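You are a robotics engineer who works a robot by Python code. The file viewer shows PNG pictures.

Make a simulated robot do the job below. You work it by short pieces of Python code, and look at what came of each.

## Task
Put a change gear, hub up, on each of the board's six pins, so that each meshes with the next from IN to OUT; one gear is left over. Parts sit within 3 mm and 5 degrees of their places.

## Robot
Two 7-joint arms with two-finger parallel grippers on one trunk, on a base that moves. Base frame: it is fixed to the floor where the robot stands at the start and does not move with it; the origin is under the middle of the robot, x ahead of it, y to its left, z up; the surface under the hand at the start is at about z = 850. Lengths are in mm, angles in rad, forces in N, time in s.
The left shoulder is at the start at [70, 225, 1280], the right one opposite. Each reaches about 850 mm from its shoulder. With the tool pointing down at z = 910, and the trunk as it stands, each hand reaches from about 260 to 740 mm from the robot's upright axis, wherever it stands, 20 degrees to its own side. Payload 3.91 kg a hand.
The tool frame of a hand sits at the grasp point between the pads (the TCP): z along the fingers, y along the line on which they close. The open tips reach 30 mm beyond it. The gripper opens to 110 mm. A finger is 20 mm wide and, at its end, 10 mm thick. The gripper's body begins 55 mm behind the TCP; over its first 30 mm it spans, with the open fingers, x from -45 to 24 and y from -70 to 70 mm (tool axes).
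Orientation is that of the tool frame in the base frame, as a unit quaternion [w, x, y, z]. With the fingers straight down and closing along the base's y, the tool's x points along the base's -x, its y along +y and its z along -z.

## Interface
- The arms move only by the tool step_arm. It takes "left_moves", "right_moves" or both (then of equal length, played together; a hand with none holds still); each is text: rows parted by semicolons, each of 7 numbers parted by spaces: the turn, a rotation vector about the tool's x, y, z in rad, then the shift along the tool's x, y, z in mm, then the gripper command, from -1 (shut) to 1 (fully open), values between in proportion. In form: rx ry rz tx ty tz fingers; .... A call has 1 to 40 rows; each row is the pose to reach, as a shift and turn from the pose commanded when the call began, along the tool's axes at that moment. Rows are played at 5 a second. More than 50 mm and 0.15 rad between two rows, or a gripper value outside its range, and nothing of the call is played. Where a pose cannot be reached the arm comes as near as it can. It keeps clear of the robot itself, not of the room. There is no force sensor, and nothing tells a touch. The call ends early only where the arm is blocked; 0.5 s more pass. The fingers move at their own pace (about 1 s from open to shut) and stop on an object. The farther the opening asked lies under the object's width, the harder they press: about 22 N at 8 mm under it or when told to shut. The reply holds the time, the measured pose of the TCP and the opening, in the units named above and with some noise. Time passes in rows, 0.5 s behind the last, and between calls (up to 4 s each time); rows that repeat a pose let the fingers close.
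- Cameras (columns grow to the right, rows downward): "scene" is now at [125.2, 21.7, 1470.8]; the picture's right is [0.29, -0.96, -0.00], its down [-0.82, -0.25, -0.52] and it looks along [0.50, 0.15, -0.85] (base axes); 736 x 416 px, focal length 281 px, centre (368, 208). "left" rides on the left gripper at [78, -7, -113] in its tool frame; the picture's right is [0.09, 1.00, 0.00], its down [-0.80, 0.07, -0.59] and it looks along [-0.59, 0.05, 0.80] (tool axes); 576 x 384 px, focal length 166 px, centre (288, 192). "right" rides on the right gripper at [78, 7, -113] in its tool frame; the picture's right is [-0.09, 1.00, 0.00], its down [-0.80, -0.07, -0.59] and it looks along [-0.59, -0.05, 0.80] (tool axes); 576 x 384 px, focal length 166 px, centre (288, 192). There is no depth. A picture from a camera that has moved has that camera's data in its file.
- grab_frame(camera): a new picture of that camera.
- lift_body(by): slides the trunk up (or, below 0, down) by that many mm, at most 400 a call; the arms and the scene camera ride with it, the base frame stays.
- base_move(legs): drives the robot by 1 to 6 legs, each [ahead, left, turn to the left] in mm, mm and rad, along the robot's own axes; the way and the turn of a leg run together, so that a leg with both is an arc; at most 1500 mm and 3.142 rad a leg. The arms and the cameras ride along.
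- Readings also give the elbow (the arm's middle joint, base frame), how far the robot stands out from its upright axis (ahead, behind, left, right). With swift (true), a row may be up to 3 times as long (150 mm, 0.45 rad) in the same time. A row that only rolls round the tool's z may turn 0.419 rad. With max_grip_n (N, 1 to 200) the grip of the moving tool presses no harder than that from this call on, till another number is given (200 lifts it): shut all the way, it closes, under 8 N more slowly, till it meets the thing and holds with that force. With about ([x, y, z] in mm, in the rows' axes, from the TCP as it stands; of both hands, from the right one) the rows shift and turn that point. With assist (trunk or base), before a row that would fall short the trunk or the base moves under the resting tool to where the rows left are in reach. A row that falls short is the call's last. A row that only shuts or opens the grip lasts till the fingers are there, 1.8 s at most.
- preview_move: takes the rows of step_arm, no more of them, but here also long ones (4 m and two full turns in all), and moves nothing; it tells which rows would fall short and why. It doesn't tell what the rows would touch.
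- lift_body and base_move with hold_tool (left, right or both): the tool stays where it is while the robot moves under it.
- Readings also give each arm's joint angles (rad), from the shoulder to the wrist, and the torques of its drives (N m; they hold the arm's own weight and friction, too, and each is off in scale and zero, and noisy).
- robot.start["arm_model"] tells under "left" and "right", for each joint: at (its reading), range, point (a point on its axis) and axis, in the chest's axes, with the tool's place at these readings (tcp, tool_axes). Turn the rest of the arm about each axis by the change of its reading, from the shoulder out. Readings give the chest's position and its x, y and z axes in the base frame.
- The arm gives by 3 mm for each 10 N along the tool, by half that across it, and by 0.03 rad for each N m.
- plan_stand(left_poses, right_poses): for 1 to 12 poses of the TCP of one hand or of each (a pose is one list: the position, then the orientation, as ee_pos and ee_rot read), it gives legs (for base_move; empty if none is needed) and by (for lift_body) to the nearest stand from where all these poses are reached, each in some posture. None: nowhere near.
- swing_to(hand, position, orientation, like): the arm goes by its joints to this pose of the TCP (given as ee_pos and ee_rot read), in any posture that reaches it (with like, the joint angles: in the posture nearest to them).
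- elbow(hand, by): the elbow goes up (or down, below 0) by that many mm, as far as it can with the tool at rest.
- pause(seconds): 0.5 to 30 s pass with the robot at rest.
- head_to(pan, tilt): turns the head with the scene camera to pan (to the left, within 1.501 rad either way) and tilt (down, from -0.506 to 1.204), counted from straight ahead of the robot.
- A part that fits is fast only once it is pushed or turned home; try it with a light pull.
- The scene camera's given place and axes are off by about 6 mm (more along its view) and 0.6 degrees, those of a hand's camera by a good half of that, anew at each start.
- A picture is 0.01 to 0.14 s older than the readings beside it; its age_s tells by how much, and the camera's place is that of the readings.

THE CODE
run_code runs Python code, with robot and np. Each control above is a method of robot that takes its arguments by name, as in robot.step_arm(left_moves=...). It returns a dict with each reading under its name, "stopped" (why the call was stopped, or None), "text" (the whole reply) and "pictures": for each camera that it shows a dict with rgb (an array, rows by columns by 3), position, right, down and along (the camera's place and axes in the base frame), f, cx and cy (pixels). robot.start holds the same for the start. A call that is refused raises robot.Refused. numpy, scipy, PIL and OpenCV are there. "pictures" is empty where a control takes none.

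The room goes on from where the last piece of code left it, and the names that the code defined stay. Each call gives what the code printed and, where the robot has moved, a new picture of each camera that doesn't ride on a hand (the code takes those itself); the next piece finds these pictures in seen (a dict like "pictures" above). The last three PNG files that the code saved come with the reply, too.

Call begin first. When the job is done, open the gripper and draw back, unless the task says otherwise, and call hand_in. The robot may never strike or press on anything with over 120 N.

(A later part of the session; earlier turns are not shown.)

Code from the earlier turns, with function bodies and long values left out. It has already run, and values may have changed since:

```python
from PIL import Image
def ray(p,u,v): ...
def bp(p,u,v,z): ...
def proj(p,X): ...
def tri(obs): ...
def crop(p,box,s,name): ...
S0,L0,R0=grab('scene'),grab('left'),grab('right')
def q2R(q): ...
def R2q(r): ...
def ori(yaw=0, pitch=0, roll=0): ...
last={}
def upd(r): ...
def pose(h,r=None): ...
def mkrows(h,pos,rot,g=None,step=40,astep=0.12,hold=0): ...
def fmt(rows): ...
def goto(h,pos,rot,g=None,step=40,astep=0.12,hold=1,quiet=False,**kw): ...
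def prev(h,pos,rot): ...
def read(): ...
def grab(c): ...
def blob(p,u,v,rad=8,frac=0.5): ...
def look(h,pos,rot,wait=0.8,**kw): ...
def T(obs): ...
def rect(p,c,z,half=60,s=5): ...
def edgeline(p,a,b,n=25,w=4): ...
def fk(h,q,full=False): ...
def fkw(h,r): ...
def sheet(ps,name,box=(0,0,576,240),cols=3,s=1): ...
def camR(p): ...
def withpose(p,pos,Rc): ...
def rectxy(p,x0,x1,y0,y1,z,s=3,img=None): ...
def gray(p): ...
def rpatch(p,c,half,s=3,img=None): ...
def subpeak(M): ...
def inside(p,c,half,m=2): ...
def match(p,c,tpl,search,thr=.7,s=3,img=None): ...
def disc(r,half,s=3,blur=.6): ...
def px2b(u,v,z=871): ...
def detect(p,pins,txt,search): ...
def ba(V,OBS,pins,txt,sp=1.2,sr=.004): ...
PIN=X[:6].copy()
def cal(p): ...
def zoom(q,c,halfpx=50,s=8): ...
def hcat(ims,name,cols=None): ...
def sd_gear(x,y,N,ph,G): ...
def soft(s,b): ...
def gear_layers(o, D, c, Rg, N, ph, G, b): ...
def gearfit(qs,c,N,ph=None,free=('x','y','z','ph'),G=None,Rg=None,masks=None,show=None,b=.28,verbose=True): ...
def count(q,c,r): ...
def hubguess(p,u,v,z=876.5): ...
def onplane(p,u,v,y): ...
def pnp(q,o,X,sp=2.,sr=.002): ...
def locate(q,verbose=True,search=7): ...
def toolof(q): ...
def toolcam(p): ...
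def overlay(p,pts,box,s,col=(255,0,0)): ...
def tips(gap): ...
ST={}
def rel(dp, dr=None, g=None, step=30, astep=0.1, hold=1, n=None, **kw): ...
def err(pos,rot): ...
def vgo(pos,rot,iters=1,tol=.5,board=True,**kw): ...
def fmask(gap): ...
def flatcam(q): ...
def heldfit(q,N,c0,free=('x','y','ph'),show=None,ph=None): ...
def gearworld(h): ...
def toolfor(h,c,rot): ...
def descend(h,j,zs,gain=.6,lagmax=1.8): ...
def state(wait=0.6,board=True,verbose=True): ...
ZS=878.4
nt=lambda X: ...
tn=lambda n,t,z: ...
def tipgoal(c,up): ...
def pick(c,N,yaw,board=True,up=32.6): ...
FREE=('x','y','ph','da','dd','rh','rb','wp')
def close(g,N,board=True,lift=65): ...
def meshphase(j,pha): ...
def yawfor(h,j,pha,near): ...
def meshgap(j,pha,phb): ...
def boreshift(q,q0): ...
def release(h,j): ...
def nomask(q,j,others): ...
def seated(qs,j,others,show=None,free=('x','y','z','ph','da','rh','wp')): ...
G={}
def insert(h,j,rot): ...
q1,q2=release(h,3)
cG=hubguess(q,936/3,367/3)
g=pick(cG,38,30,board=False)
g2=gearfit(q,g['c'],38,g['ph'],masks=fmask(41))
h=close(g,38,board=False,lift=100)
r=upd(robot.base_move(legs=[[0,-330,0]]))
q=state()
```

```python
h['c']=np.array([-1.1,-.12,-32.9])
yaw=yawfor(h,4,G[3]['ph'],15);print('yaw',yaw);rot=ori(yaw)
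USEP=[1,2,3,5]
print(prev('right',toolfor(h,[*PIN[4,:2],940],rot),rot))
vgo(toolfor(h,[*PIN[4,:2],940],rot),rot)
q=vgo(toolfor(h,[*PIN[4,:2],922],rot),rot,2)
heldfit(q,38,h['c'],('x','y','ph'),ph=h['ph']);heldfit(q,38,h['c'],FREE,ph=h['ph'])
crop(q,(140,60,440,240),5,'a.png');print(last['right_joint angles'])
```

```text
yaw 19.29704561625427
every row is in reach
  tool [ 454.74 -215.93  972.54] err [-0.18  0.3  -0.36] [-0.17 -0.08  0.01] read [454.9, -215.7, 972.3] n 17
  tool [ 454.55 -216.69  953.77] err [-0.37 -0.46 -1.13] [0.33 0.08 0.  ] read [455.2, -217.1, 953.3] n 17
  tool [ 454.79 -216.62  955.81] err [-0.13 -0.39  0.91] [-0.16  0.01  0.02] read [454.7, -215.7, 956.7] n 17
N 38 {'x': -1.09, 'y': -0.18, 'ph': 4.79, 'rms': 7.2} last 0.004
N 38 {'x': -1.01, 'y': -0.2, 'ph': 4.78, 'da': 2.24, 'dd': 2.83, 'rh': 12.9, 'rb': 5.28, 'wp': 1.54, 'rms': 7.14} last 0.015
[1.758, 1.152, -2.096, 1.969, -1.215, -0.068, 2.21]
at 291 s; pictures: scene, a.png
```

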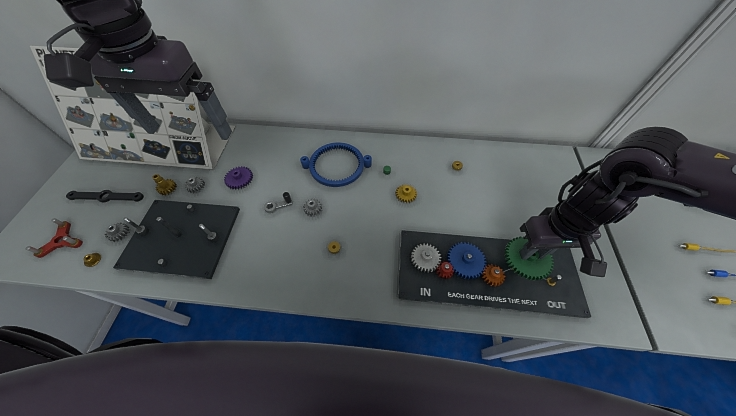

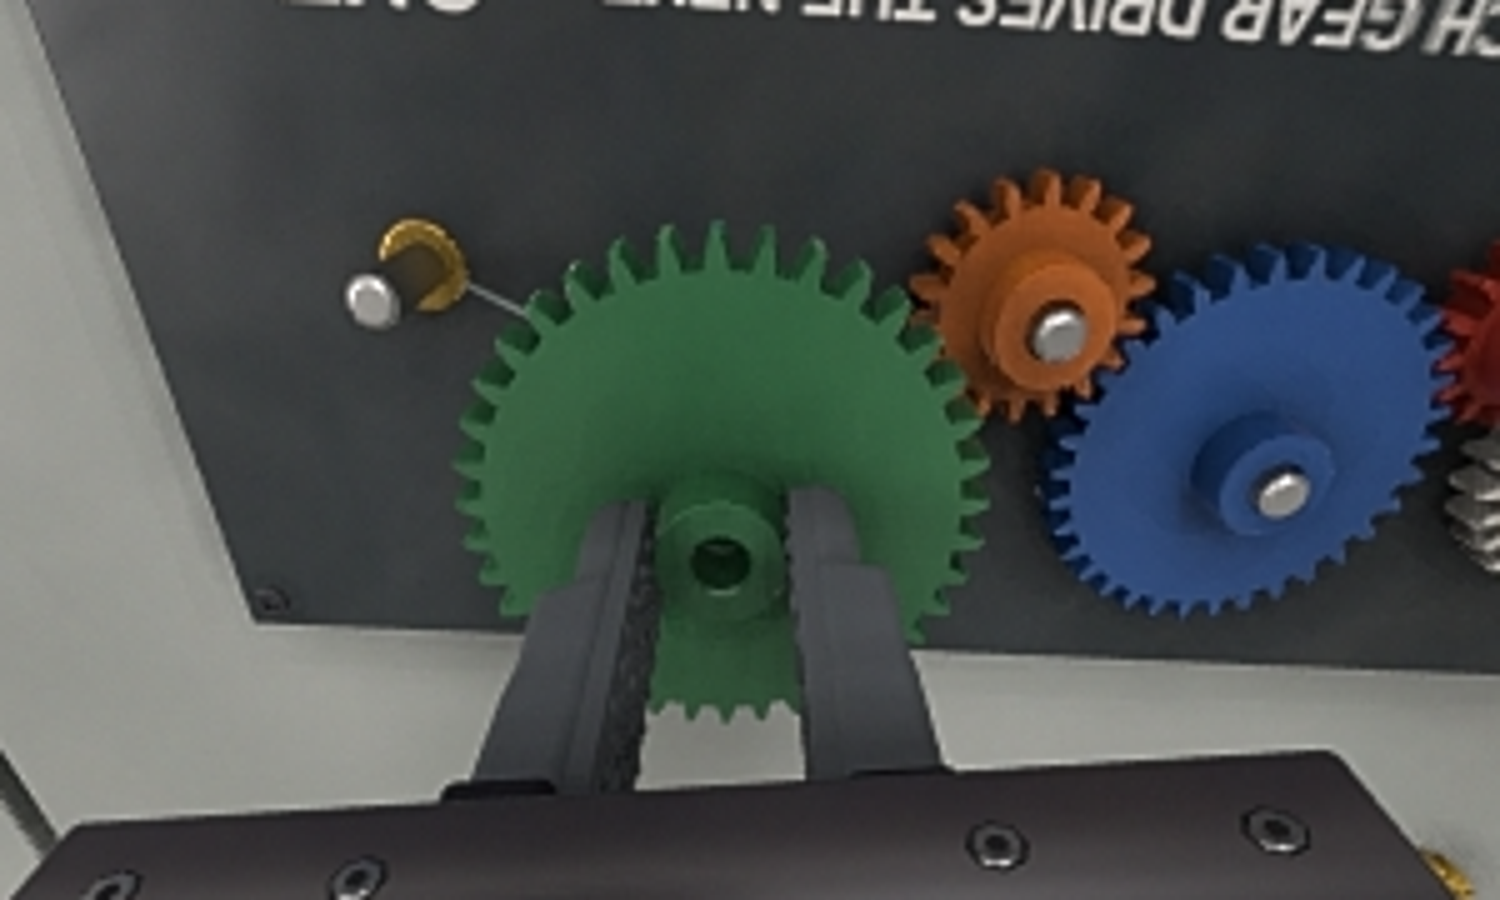

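```python
ok=insert(h,4,rot);print(ok)
crop(ST['q'],(170,80,410,224),6,'a.png')
```

```text
tool [ 455.55 -215.89  945.53] err [ 0.63  0.34 -0.37] [-0.17  0.04  0.  ] read [456.3, -215.5, 945.1] n 17
  tool [ 454.74 -215.91  945.41] err [-0.18  0.32 -0.49] [0.32 0.22 0.  ] read [453.9, -215.6, 945.5] n 17
  tool [ 454.59 -216.23  946.34] err [-0.33  0.01  0.44] [-0.01 -0.35  0.01] read [455.2, -217.2, 946.2] n 17
want 910.0 got 910.33 off [-0.63 -0.23] tilt [-0.06 -0.33] ph 5.10 slip [ 0.03 -0.03  0.99] n 17 tq [8.43, -2.14, 7.91, 1.62]
want 907.0 got 906.83 off [0.13 0.1 ] tilt [ 0.02 -0.25] ph 5.11 slip [ 0.04 -0.03  0.99] n 17 tq [8.36, -1.33, 7.91, 0.64]
want 904.0 got 904.15 off [0.11 0.11] tilt [ 0.11 -0.3 ] ph 5.16 slip [ 0.08 -0.06  0.99] n 17 tq [8.2, -0.65, 7.48, -0.13]
want 900.0 got 900.71 off [0.09 0.08] tilt [ 0.13 -0.35] ph 5.14 slip [ 0.09 -0.05  0.99] n 16 tq [8.39, -0.79, 7.24, -0.12]
want 896.0 got 895.80 off [0.12 0.12] tilt [ 0.1  -0.33] ph 5.10 slip [ 0.07 -0.06  0.99] n 15 tq [8.52, -0.64, 7.16, 0.37]
want 893.0 got 893.12 off [0.13 0.13] tilt [ 0.08 -0.31] ph 5.09 slip [ 0.07 -0.06  0.99] n 16 tq [8.5, -0.19, 6.97, -0.15]
mesh error mm -0.018710932813623855
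want 890.5 got 890.15 off [0.18 0.13] tilt [ 0.06 -0.22] ph 5.09 slip [ 0.02 -0.03  0.99] n 15 tq [8.4, -0.18, 7.15, 0.16]
want 888.0 got 888.37 off [0.15 0.13] tilt [ 0.08 -0.27] ph 5.08 slip [-0.01 -0.03  0.99] n 15 tq [8.13, -0.35, 7.03, 0.25]
want 885.0 got 884.56 off [0.13 0.12] tilt [ 0.03 -0.42] ph 5.08 slip [ 0.03 -0.04  0.98] n 15 tq [8.18, -0.06, 6.13, 0.69]
want 882.0 got 882.29 off [0.1  0.13] tilt [-0.   -0.49] ph 5.11 slip [ 0.02 -0.07  0.98] n 15 tq [7.98, 0.61, 6.27, 0.7]
want 879.5 got 879.51 off [0.12 0.1 ] tilt [-0.   -0.45] ph 5.12 slip [ 0.04 -0.06  0.98] n 15 tq [8.01, 0.39, 5.95, 0.98]
want 877.3 got 878.17 off [0.12 0.1 ] tilt [-0.   -0.45] ph 5.13 slip [-0.02 -0.07  0.98] n 15 tq [7.35, 0.09, 5.45, 0.49]
True
at 310 s; pictures: scene, a.png
```

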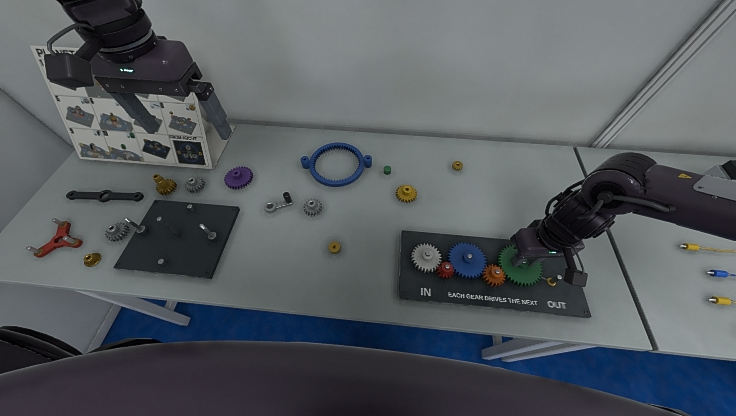

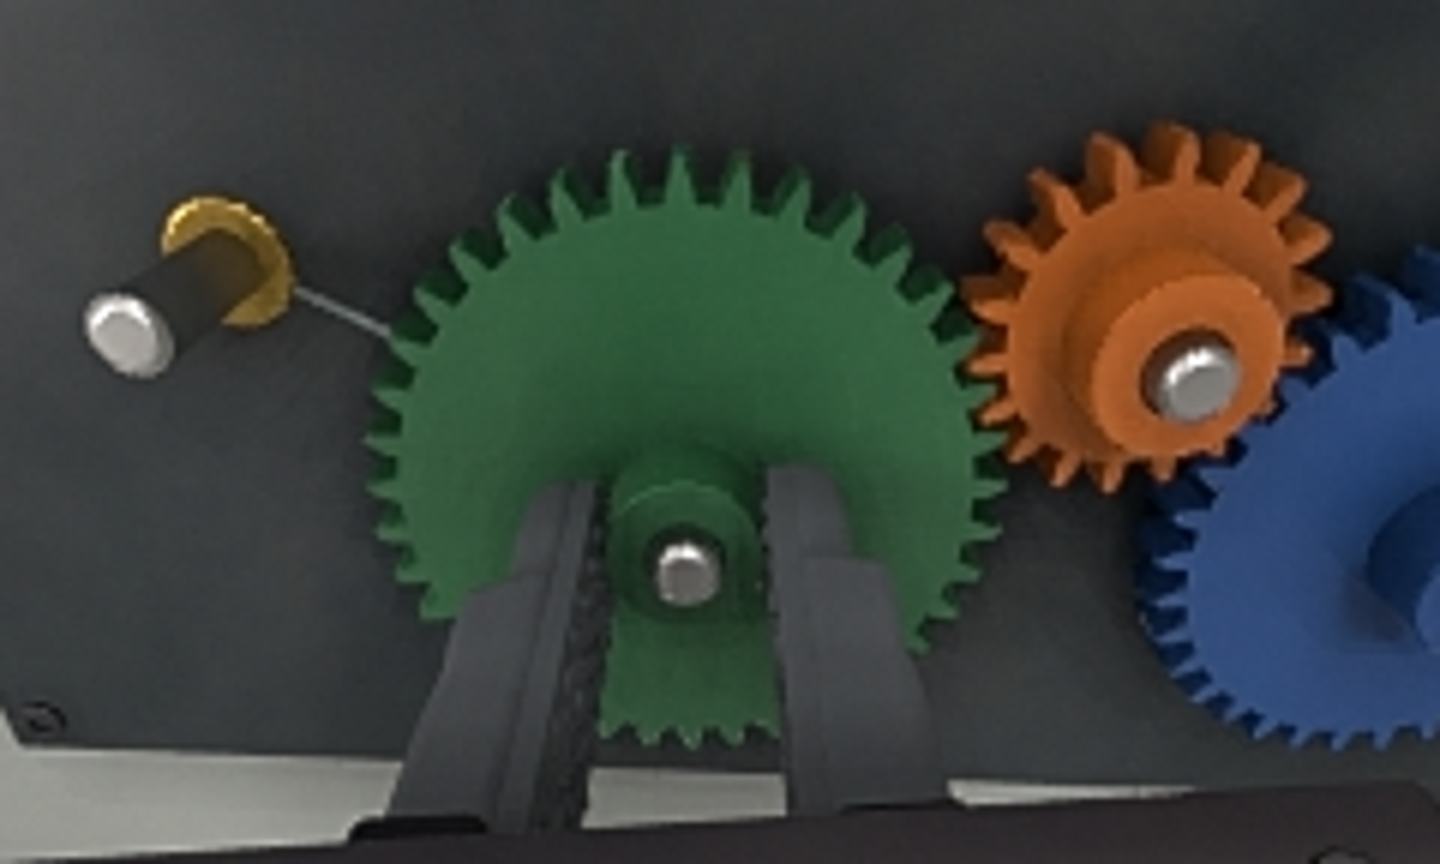

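```python
USEP=[1,2,3,4,5]
q1,q2=release(h,4)
G[4]=seated([q1,q2],4,[3]);G[3]=seated([q1,q2],3,[2,4]);print('mesh',meshgap(4,G[3]['ph'],G[4]['ph']))
Image.fromarray(rectxy(q2,370,520,-320,-90,ZS,6)).save('c.png')
vgo(tn(520,-220,990),ori(20),board=False)
r=upd(robot.base_move(legs=[[0,110,0]]));print(r['stopped'],r['robot x, y, heading'])
state(board=False)
cY=np.array([586.3,82.,862.35])
t=prev('right',cY+[0,0,100],ori(20));print(t,prev('right',cY+[0,0,32],ori(20)))
assert 'every row' in t
vgo(cY+[0,0,100],ori(20),board=False)
g=pick(cY,22,20,board=False,up=33.2)
crop(ST['q'],(140,60,440,240),5,'a.png')
```

```text
released at [ 453.63 -218.    877.99] 36.2
  locate: pins [1, 2, 3, 4, 5] n 18 shift [-0.18 -0.05 -0.85] rot [-0.2 -1.6 -0.2] rms 0.09
  locate: pins [1, 2, 3, 4, 5] n 5 shift [-0.3   0.16 -0.26] rot [ 1.5 -0.2  0.3] rms 0.09
N 38 {'x': 454.19, 'y': -216.64, 'z': 878.31, 'ph': 5.19, 'da': 2.06, 'rh': 11.98, 'wp': 1.47, 'rms': 7.78} last 0.007
N 18 {'x': 411.14, 'y': -161.17, 'z': 878.74, 'ph': 16.06, 'da': 1.99, 'rh': 11.79, 'wp': 1.33, 'rms': 15.6} last 0.007
mesh 0.08528924954295258
  tool [ 552.79 -117.34  989.12] err [ 0.37 -0.6  -0.88] [-0.5  -0.14 -0.22] read [553.4, -116.4, 989.2] n None
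None [-23.1, 120.2, 0.195]
every row is in reach every row is in reach
  tool [585.44  83.15 963.74] err [-0.86  1.15  1.39] [-0.01  0.04  0.03] read [585.4, 82.4, 962.4] n None
  tool [587.19  81.11 922.2 ] err [ 0.89 -0.89 -1.35] [-0.05 -0.01 -0.08] read [587.6, 81.9, 923.3] n None
N 22 {'x': 585.35, 'y': 80.38, 'ph': 1.48, 'rms': 8.44} last 0.001
N 22 {'x': 585.83, 'y': 80.48, 'z': 861.13, 'ph': 1.48, 'rms': 8.39} last 0.002
  tool [584.28  80.77 903.15] err [-1.07  0.39  1.6 ] [-0.12  0.08 -0.02] read [585.3, 81.5, 901.6] n None
N 22 {'x': 585.66, 'y': 80.31, 'ph': 1.51, 'rms': 9.84} last 0.002
N 22 {'x': 585.57, 'y': 80.29, 'z': 862.55, 'ph': 1.52, 'rms': 9.84} last 0.002
  tool [586.95  81.06 895.17] err [ 1.29  0.76 -0.38] [-0.06  0.01 -0.1 ] read [586.2, 81.0, 894.5] n None
N 22 {'x': 586.68, 'y': 81.06, 'ph': 1.5, 'rms': 10.17} last 0.012
N 22 {'x': 587.04, 'y': 81.13, 'z': 861.57, 'ph': 1.47, 'rms': 10.2} last 0.013
in tool [ 0.24  0.12 32.82] by size [-0.12  0.06 33.6 ] [1.524, 0.286, -2.059, 1.016, -1.11, 0.215, 2.206]
at 327 s; pictures: scene, c.png, b.png, a.png
```

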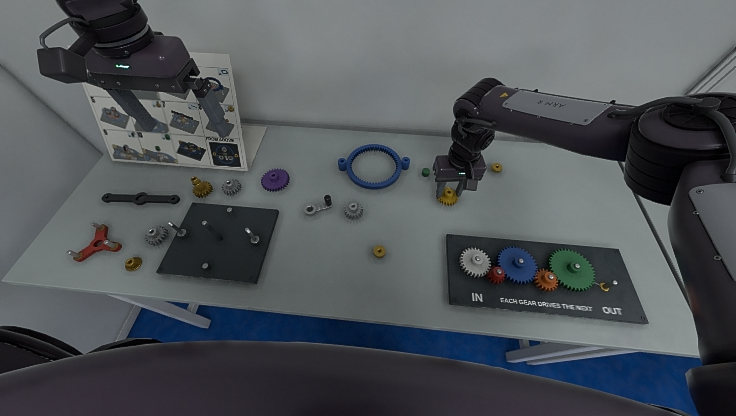

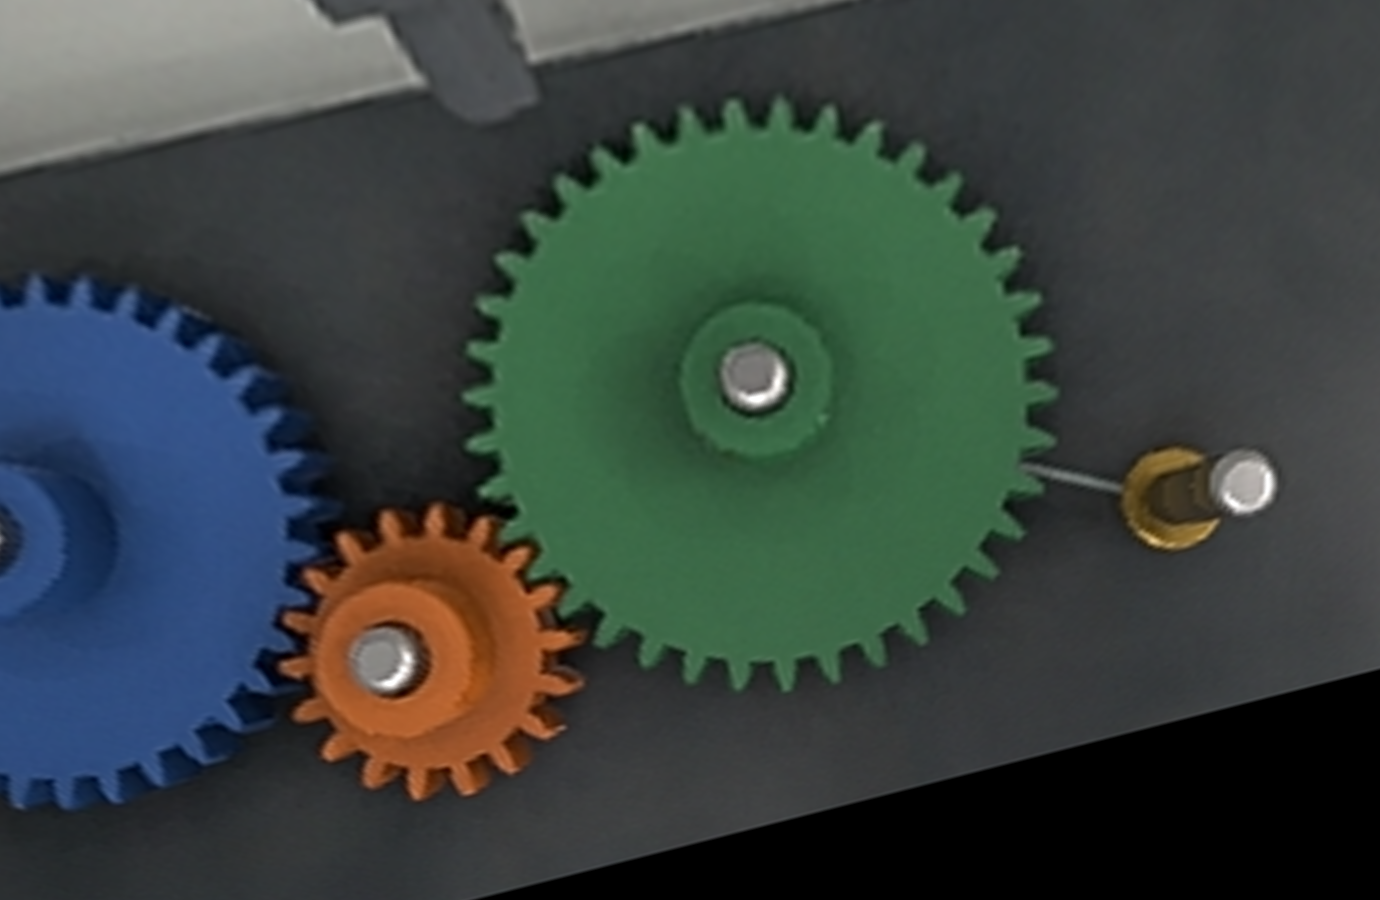

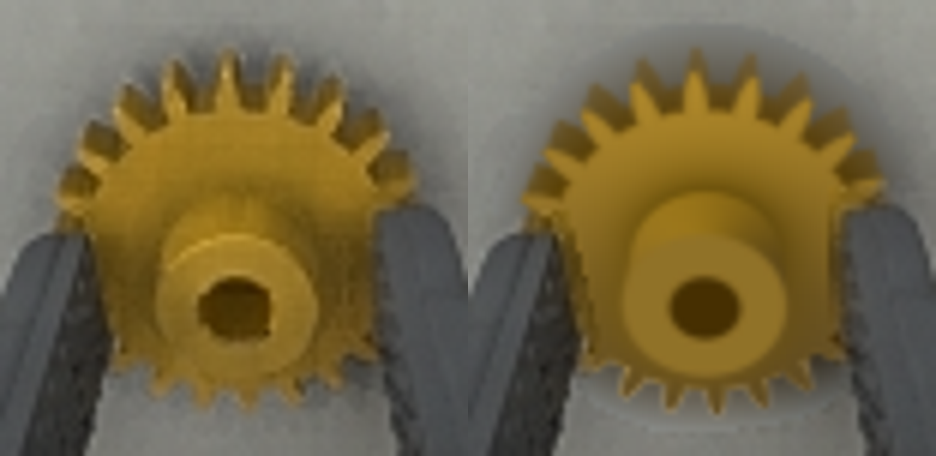

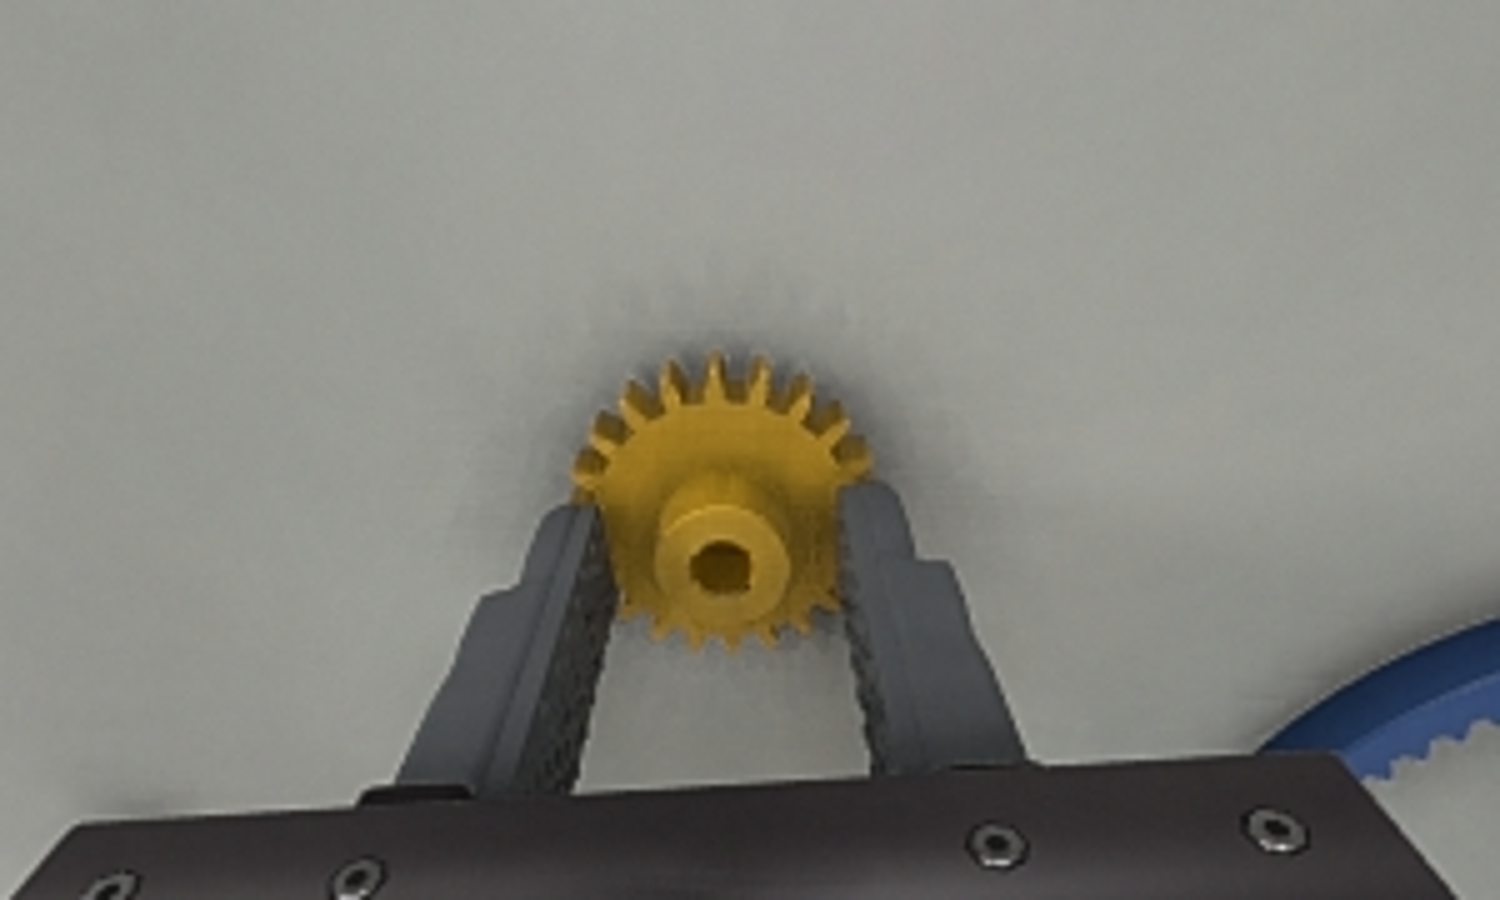

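```python
h=close(g,22,board=False,lift=90)
r=upd(robot.base_move(legs=[[0,-130,0]]));print(r['stopped'],r['robot x, y, heading'],r['right_finger_gap'])
state(board=False)
yaw=yawfor(h,5,G[4]['ph'],13);print('yaw',yaw);rot=ori(yaw)
USEP=[1,2,3,4]
t=prev('right',toolfor(h,[*PIN[5,:2],945],rot),rot);assert 'every row' in t
vgo(toolfor(h,[*PIN[5,:2],945],rot),rot)
q=vgo(toolfor(h,[*PIN[5,:2],922],rot),rot,2)
heldfit(q,22,h['c'],('x','y','ph'),ph=h['ph'])
crop(q,(140,60,440,240),5,'a.png');print(last['right_joint angles'],h['c'])
```

```text
gap 22.8 z in hand -33.05 by reading -32.35
N 22 {'x': 0.27, 'y': -0.21, 'ph': 14.09, 'rms': 8.43} last 0.001
N 22 {'x': 0.3, 'y': -0.14, 'ph': 14.11, 'rms': 8.91} last 0.002
N 22 {'x': 0.14, 'y': -0.13, 'ph': 14.11, 'da': 2.02, 'dd': 3.15, 'rh': 10.31, 'rb': 5.28, 'wp': 1.2, 'rms': 8.16} last 0.02
gap 22.8
None [0.3, -10.3, 0.19] 22.8
yaw 16.78224091286964
  tool [ 435.69 -289.74  977.45] err [-1.92  0.33 -0.6 ] [ 0.04 -0.08  0.07] read [435.9, -289.4, 977.0] n 17
  tool [ 437.3  -289.88  954.41] err [-0.32  0.19 -0.64] [ 0.04 -0.09  0.07] read [437.6, -290.2, 952.9] n 15
  tool [ 437.35 -290.77  954.79] err [-0.27 -0.7  -0.26] [ 0.05 -0.15  0.07] read [438.5, -291.0, 955.0] n 15
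N 22 {'x': 0.16, 'y': -0.24, 'ph': 14.11, 'rms': 10.92} last 0.003
[1.752, 1.37, -2.068, 2.012, -1.262, -0.103, 2.084] [  0.14163906  -0.12860346 -33.04763411]
at 340 s; pictures: scene, b.png, a.png
```

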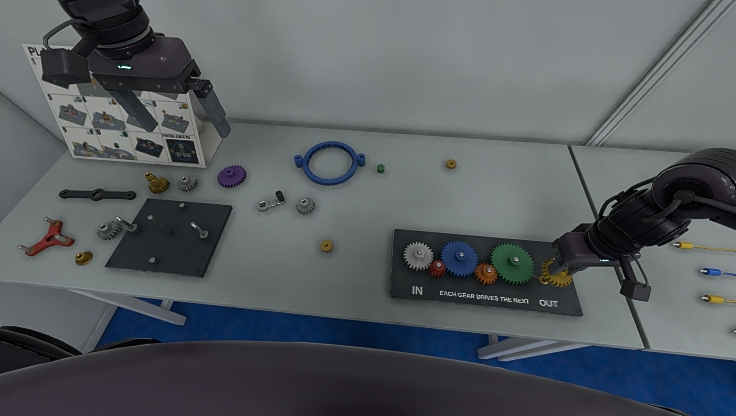

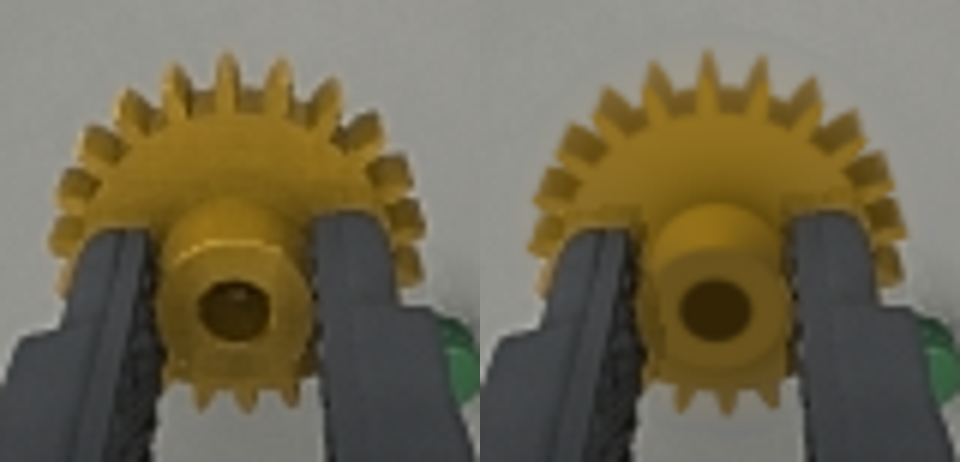

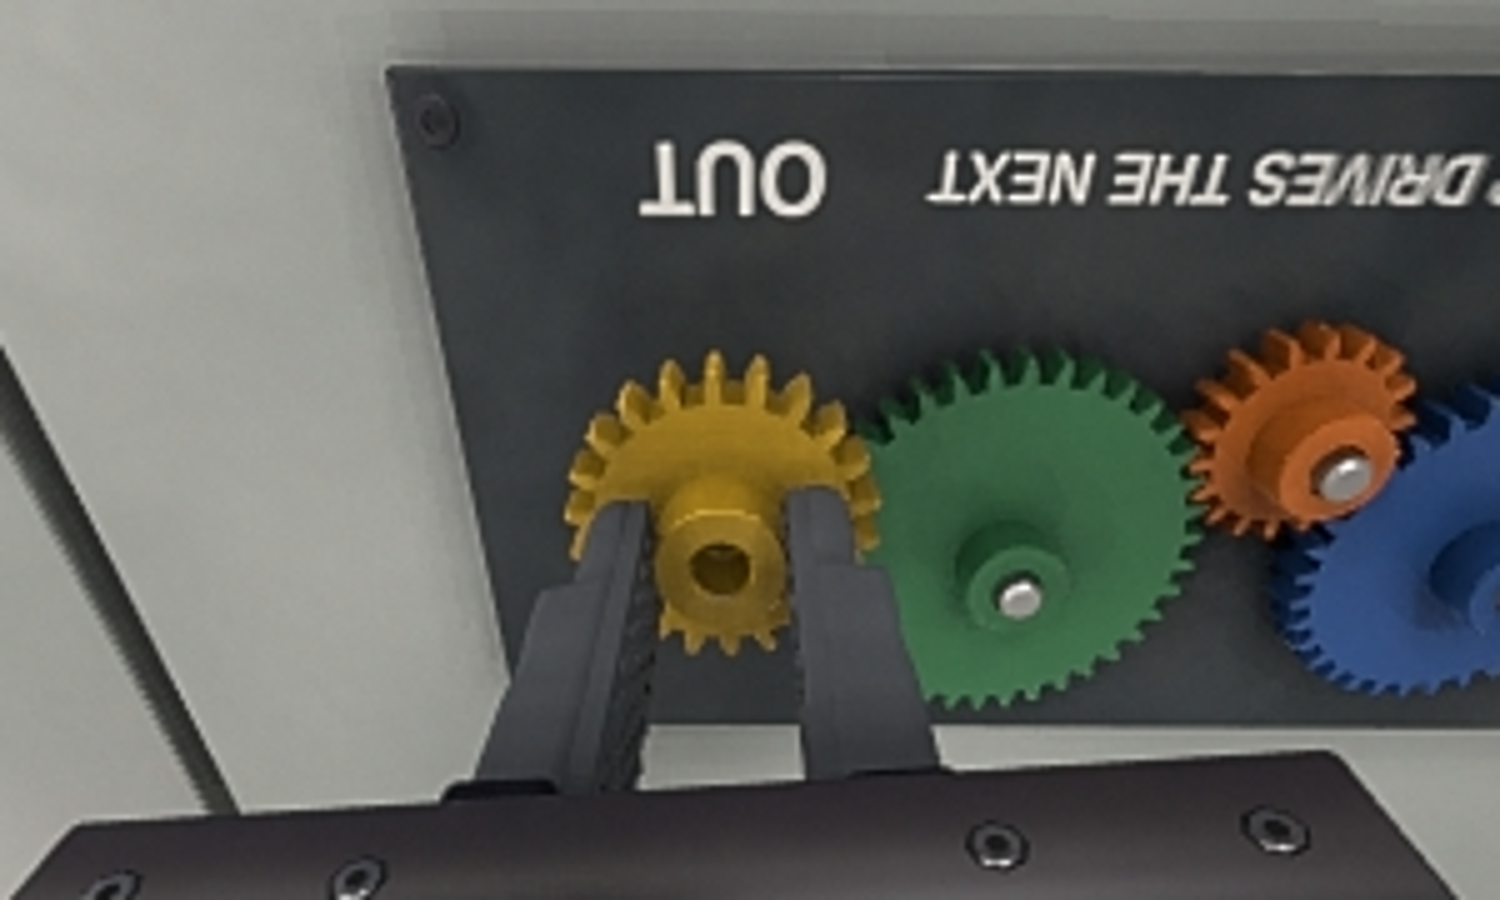

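```python
h['c']=np.array([0.05,-.15,-32.75])
ok=insert(h,5,rot);print(ok)
crop(ST['q'],(170,80,410,224),6,'a.png')
```

```text
tool [ 438.29 -289.91  946.93] err [0.59 0.12 1.18] [ 0.04 -0.06  0.08] read [438.9, -289.9, 947.0] n 15
  tool [ 437.54 -289.55  945.16] err [-0.16  0.48 -0.59] [-0.01  0.25 -0.26] read [437.1, -289.4, 944.8] n 15
  tool [ 437.75 -289.98  945.27] err [ 0.05  0.04 -0.48] [-0.01  0.28 -0.27] read [437.3, -289.8, 944.9] n 15
want 910.0 got 911.12 off [ 0.07 -0.6 ] tilt [0.02 0.33] ph 14.25 slip [-0.    0.01  1.  ] n 15 tq [6.81, -2.34, 7.32, 1.67]
want 907.0 got 907.86 off [0.14 0.02] tilt [0.1  0.28] ph 14.27 slip [-0.01  0.02  0.99] n 15 tq [6.42, -1.11, 7.23, 1.51]
want 904.0 got 904.40 off [0.11 0.13] tilt [0.08 0.29] ph 14.26 slip [-0.02  0.02  0.99] n 15 tq [6.64, -1.34, 7.71, 1.55]
want 900.0 got 900.82 off [-0.03  0.22] tilt [0.13 0.14] ph 14.27 slip [0.   0.04 0.99] n 15 tq [5.87, -0.48, 5.91, 1.67]
want 896.0 got 896.89 off [-0.1   0.25] tilt [0.11 0.03] ph 14.28 slip [-0.    0.02  0.99] n 15 tq [5.67, -0.62, 5.76, 2.02]
want 893.0 got 893.94 off [-0.1   0.26] tilt [0.1  0.06] ph 14.30 slip [-0.05  0.02  0.99] n 15 tq [5.47, -0.67, 5.57, 2.0]
mesh error mm -0.10582286914300097
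want 890.5 got 890.44 off [-0.08  0.28] tilt [0.06 0.1 ] ph 14.33 slip [ 0.03 -0.01  0.99] n 15 tq [5.69, -0.87, 5.74, 1.53]
want 888.0 got 887.55 off [0.01 0.23] tilt [0.09 0.3 ] ph 14.26 slip [-0.01 -0.01  0.99] n 15 tq [6.11, -1.51, 6.71, 1.6]
want 885.0 got 884.93 off [-0.05  0.19] tilt [0.1  0.22] ph 14.24 slip [ 0.01 -0.01  0.99] n 15 tq [6.64, -1.49, 6.51, 1.27]
want 882.0 got 882.22 off [-0.05  0.29] tilt [0.1  0.11] ph 14.28 slip [-0.   -0.    0.99] n 15 tq [5.56, -0.21, 5.68, 2.01]
want 879.5 got 880.14 off [0.  0.2] tilt [0.22 0.17] ph 14.31 slip [ 0.02 -0.01  0.98] n 14 tq [5.83, 0.2, 5.32, 0.82]
want 877.3 got 878.02 off [0.02 0.2 ] tilt [0.18 0.13] ph 14.31 slip [ 0.02 -0.03  0.98] n 14 tq [5.67, -0.14, 4.87, 0.96]
True
at 358 s; pictures: scene, a.png
```

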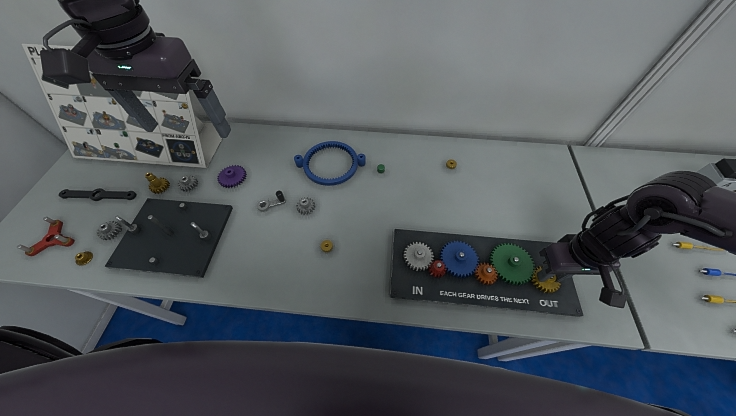

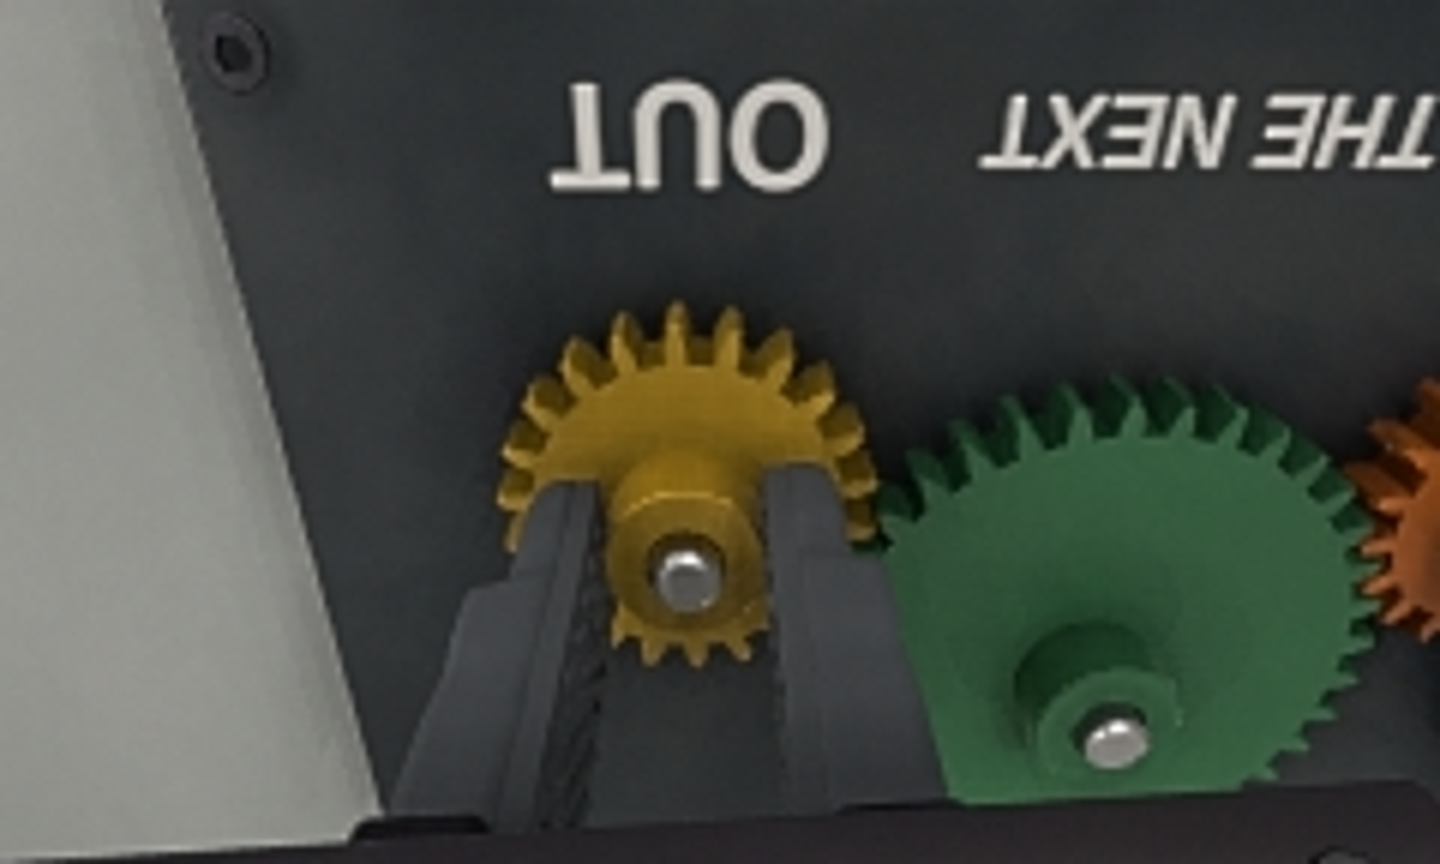

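```python
USEP=[1,2,3,4,5]
q1,q2=release(h,5)
FV=[q2]
for n,t in[(450,-300),(445,-220),(440,-130)]:
    FV.append(vgo(tn(n,t,975),ori(16),g=1.0))
for j in range(6):
    qs=sorted(FV[1:],key=lambda q:np.linalg.norm(q['position']-PIN[j]))[:2]
    G[j]=seated(qs,j,[k for k in(j-1,j+1) if 0<=k<6],free=('x','y','z','ph','tx','ty','da','rh','wp'))
    print('   pin',j+1,'off',(G[j]['c'][:2]-PIN[j,:2]).round(2),'z',round(G[j]['z'],1),'tilt deg',round(float(np.degrees(np.hypot(G[j]['tx'],G[j]['ty'])*.01)),2),'mesh',None if j==0 else round(float(meshgap(j,G[j-1]['ph'],G[j]['ph'])),2))
Image.fromarray(rectxy(FV[2],330,530,-350,60,ZS,4)).save('a.png')
q=vgo(tn(380,-230,960),ori(16,-25));crop(q,(60,40,516,220),4,'b.png')
```

```text
released at [ 437.41 -291.14  877.53] 36.1
  locate: pins [2, 3, 4, 5] n 16 shift [-1.72 -0.72  0.35] rot [-0.3 -0.7  0.8] rms 0.05
  locate: pins [2, 3, 4, 5] n 16 shift [-0.24  1.03  0.47] rot [-0.7 -1.8 -0.1] rms 0.09
  tool [ 498.89 -207.88  974.75] err [-0.09  0.74 -0.25] [0.08 0.2  0.24] read [499.6, -207.6, 975.3] n 5
  tool [ 478.61 -130.99  975.46] err [-0.19  0.06  0.46] [0.26 0.26 0.27] read [479.3, -131.0, 974.8] n 5
  tool [456.96 -42.77 974.58] err [ 0.24  0.89 -0.42] [ 0.   -0.19 -0.31] read [456.7, -43.0, 975.2] n 5
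N 26 {'x': 407.51, 'y': -7.3, 'z': 879.4, 'ph': 6.88, 'tx': -0.24, 'ty': -0.01, 'da': 1.82, 'rh': 12.04, 'wp': 1.42, 'rms': 12.88} last 0.008
   pin 1 off [ 0.13 -0.52] z 879.4 tilt deg 0.14 mesh None
N 14 {'x': 389.7, 'y': -54.0, 'z': 878.88, 'ph': 18.98, 'tx': -2.77, 'ty': 0.28, 'da': 2.08, 'rh': 11.78, 'wp': 1.41, 'rms': 14.6} last 0.004
   pin 2 off [-0.2 -0.2] z 878.9 tilt deg 1.59 mesh 0.02
N 34 {'x': 429.5, 'y': -98.45, 'z': 878.53, 'ph': 3.29, 'tx': 0.94, 'ty': -0.02, 'da': 1.8, 'rh': 11.66, 'wp': 1.46, 'rms': 8.1} last 0.01
   pin 3 off [-0.16  0.23] z 878.5 tilt deg 0.54 mesh 0.09
N 18 {'x': 411.13, 'y': -161.1, 'z': 878.46, 'ph': 16.13, 'tx': -0.23, 'ty': -0.29, 'da': 1.94, 'rh': 11.6, 'wp': 1.38, 'rms': 14.17} last 0.01
   pin 4 off [-0.05  0.  ] z 878.5 tilt deg 0.21 mesh -0.02
N 38 {'x': 454.22, 'y': -216.57, 'z': 877.95, 'ph': 5.28, 'tx': 0.49, 'ty': -0.17, 'da': 2.03, 'rh': 11.58, 'wp': 1.51, 'rms': 8.48} last 0.005
   pin 5 off [0.3  0.14] z 878.0 tilt deg 0.3 mesh 0.19
N 22 {'x': 437.88, 'y': -290.18, 'z': 877.18, 'ph': 14.51, 'tx': 0.01, 'ty': -0.57, 'da': 2.1, 'rh': 11.34, 'wp': 1.44, 'rms': 18.4} last 0.013
   pin 6 off [ 0.08 -0.03] z 877.2 tilt deg 0.33 mesh 0.07
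  tool [ 417.69 -154.08  959.82] err [ 0.78 -0.82 -0.18] [-0.06 -0.06  0.09] read [417.2, -154.9, 960.3] n 17
at 373 s; pictures: scene, a.png, b.png
```

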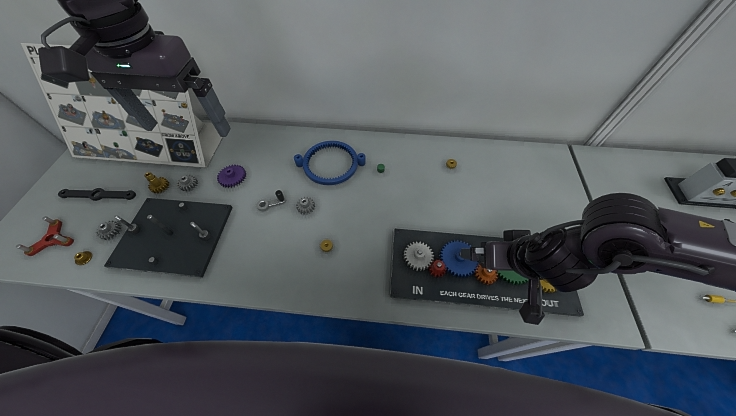

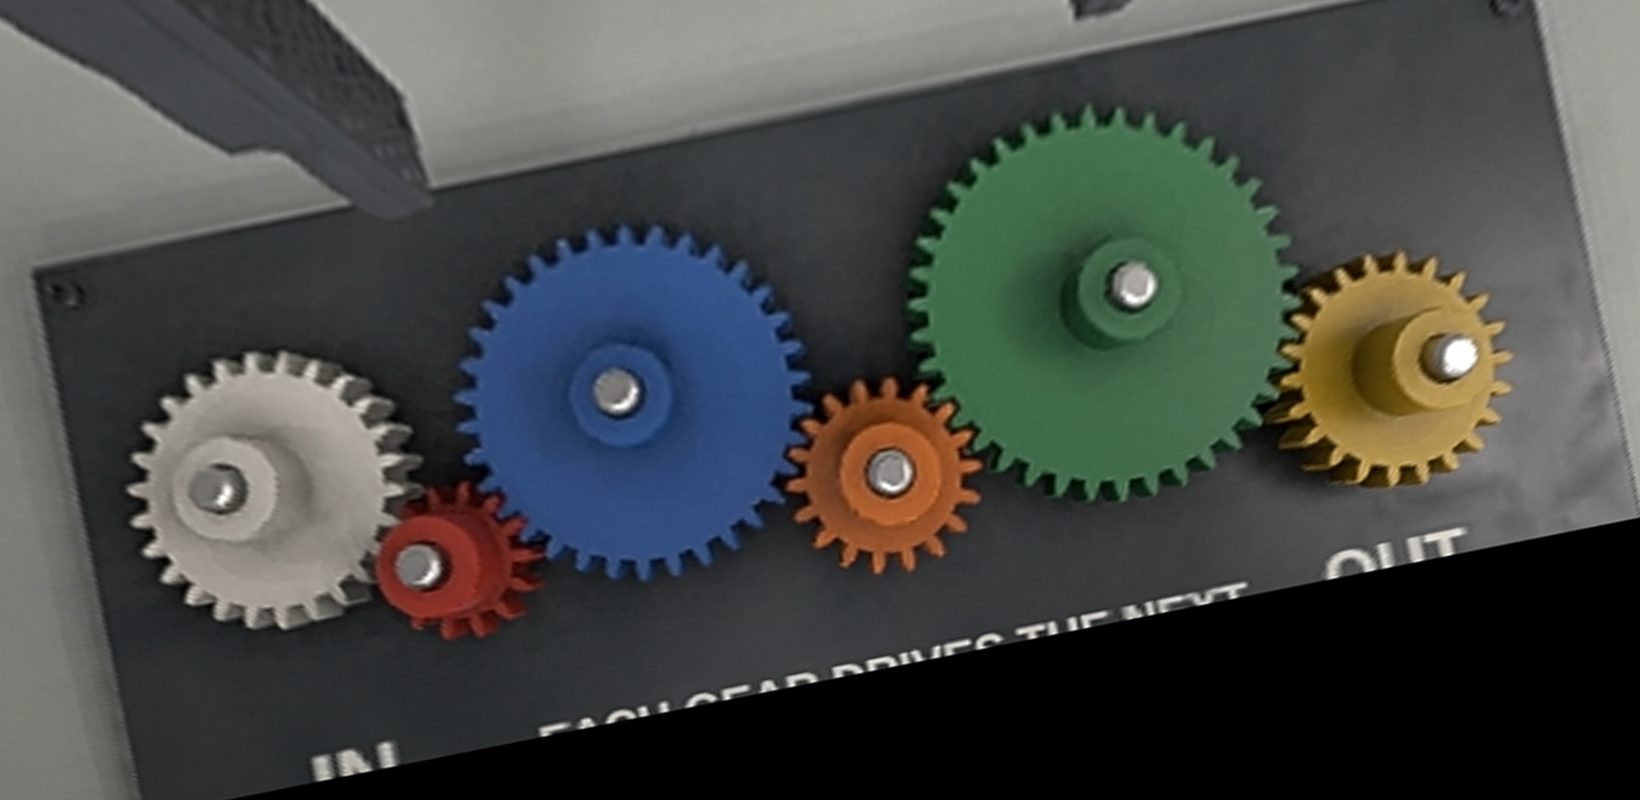

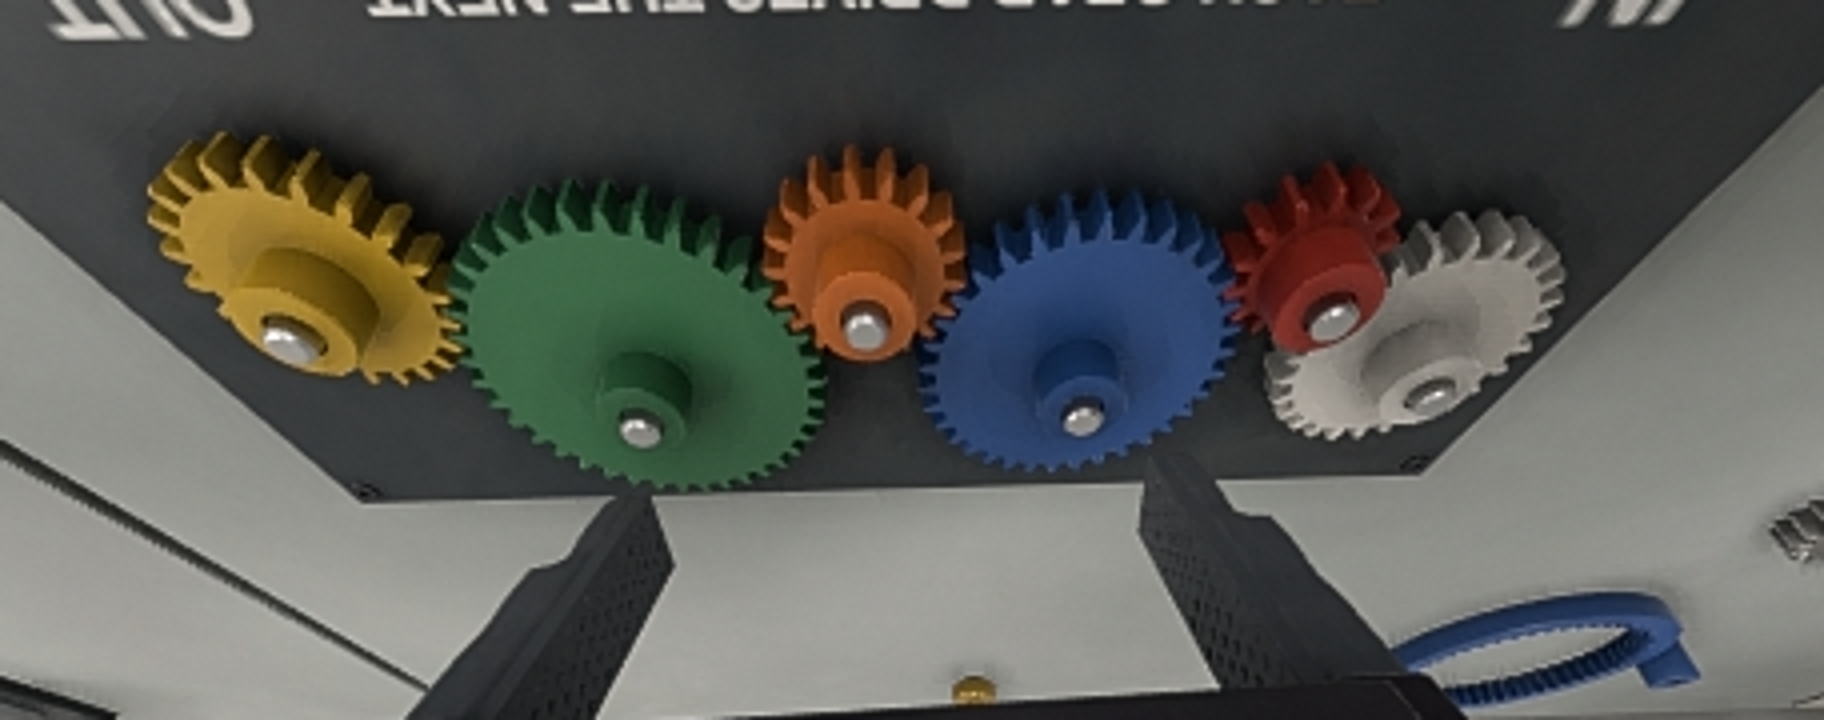

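```python
rel([0,0,60]);state(board=False)
t=prev('right',tn(480,-300,1180),ori(11));print(t)
vgo(tn(480,-300,1180),ori(11),board=False,g=1.0)
upd(robot.pause(seconds=2))
S1=grab('scene')
hcat([rectxy(S0,180,860,-380,900,858,1.2),rectxy(S1,180,860,-380,900,858,1.2)],'a.png',1)
print(last['right_finger_gap'],last['left_finger_gap'],last['right_ee_pos'],last['left_ee_pos'])
```

```text
every row is in reach
  tool [ 529.2  -202.24 1181.02] err [0.78 0.66 1.02] [-0.27 -0.19 -0.08] read [529.0, -202.4, 1181.1] n None
110.0 110.0 [529.1, -202.3, 1181.1] [364.6, 395.1, 1214.2]
at 379 s; pictures: scene, a.png
```

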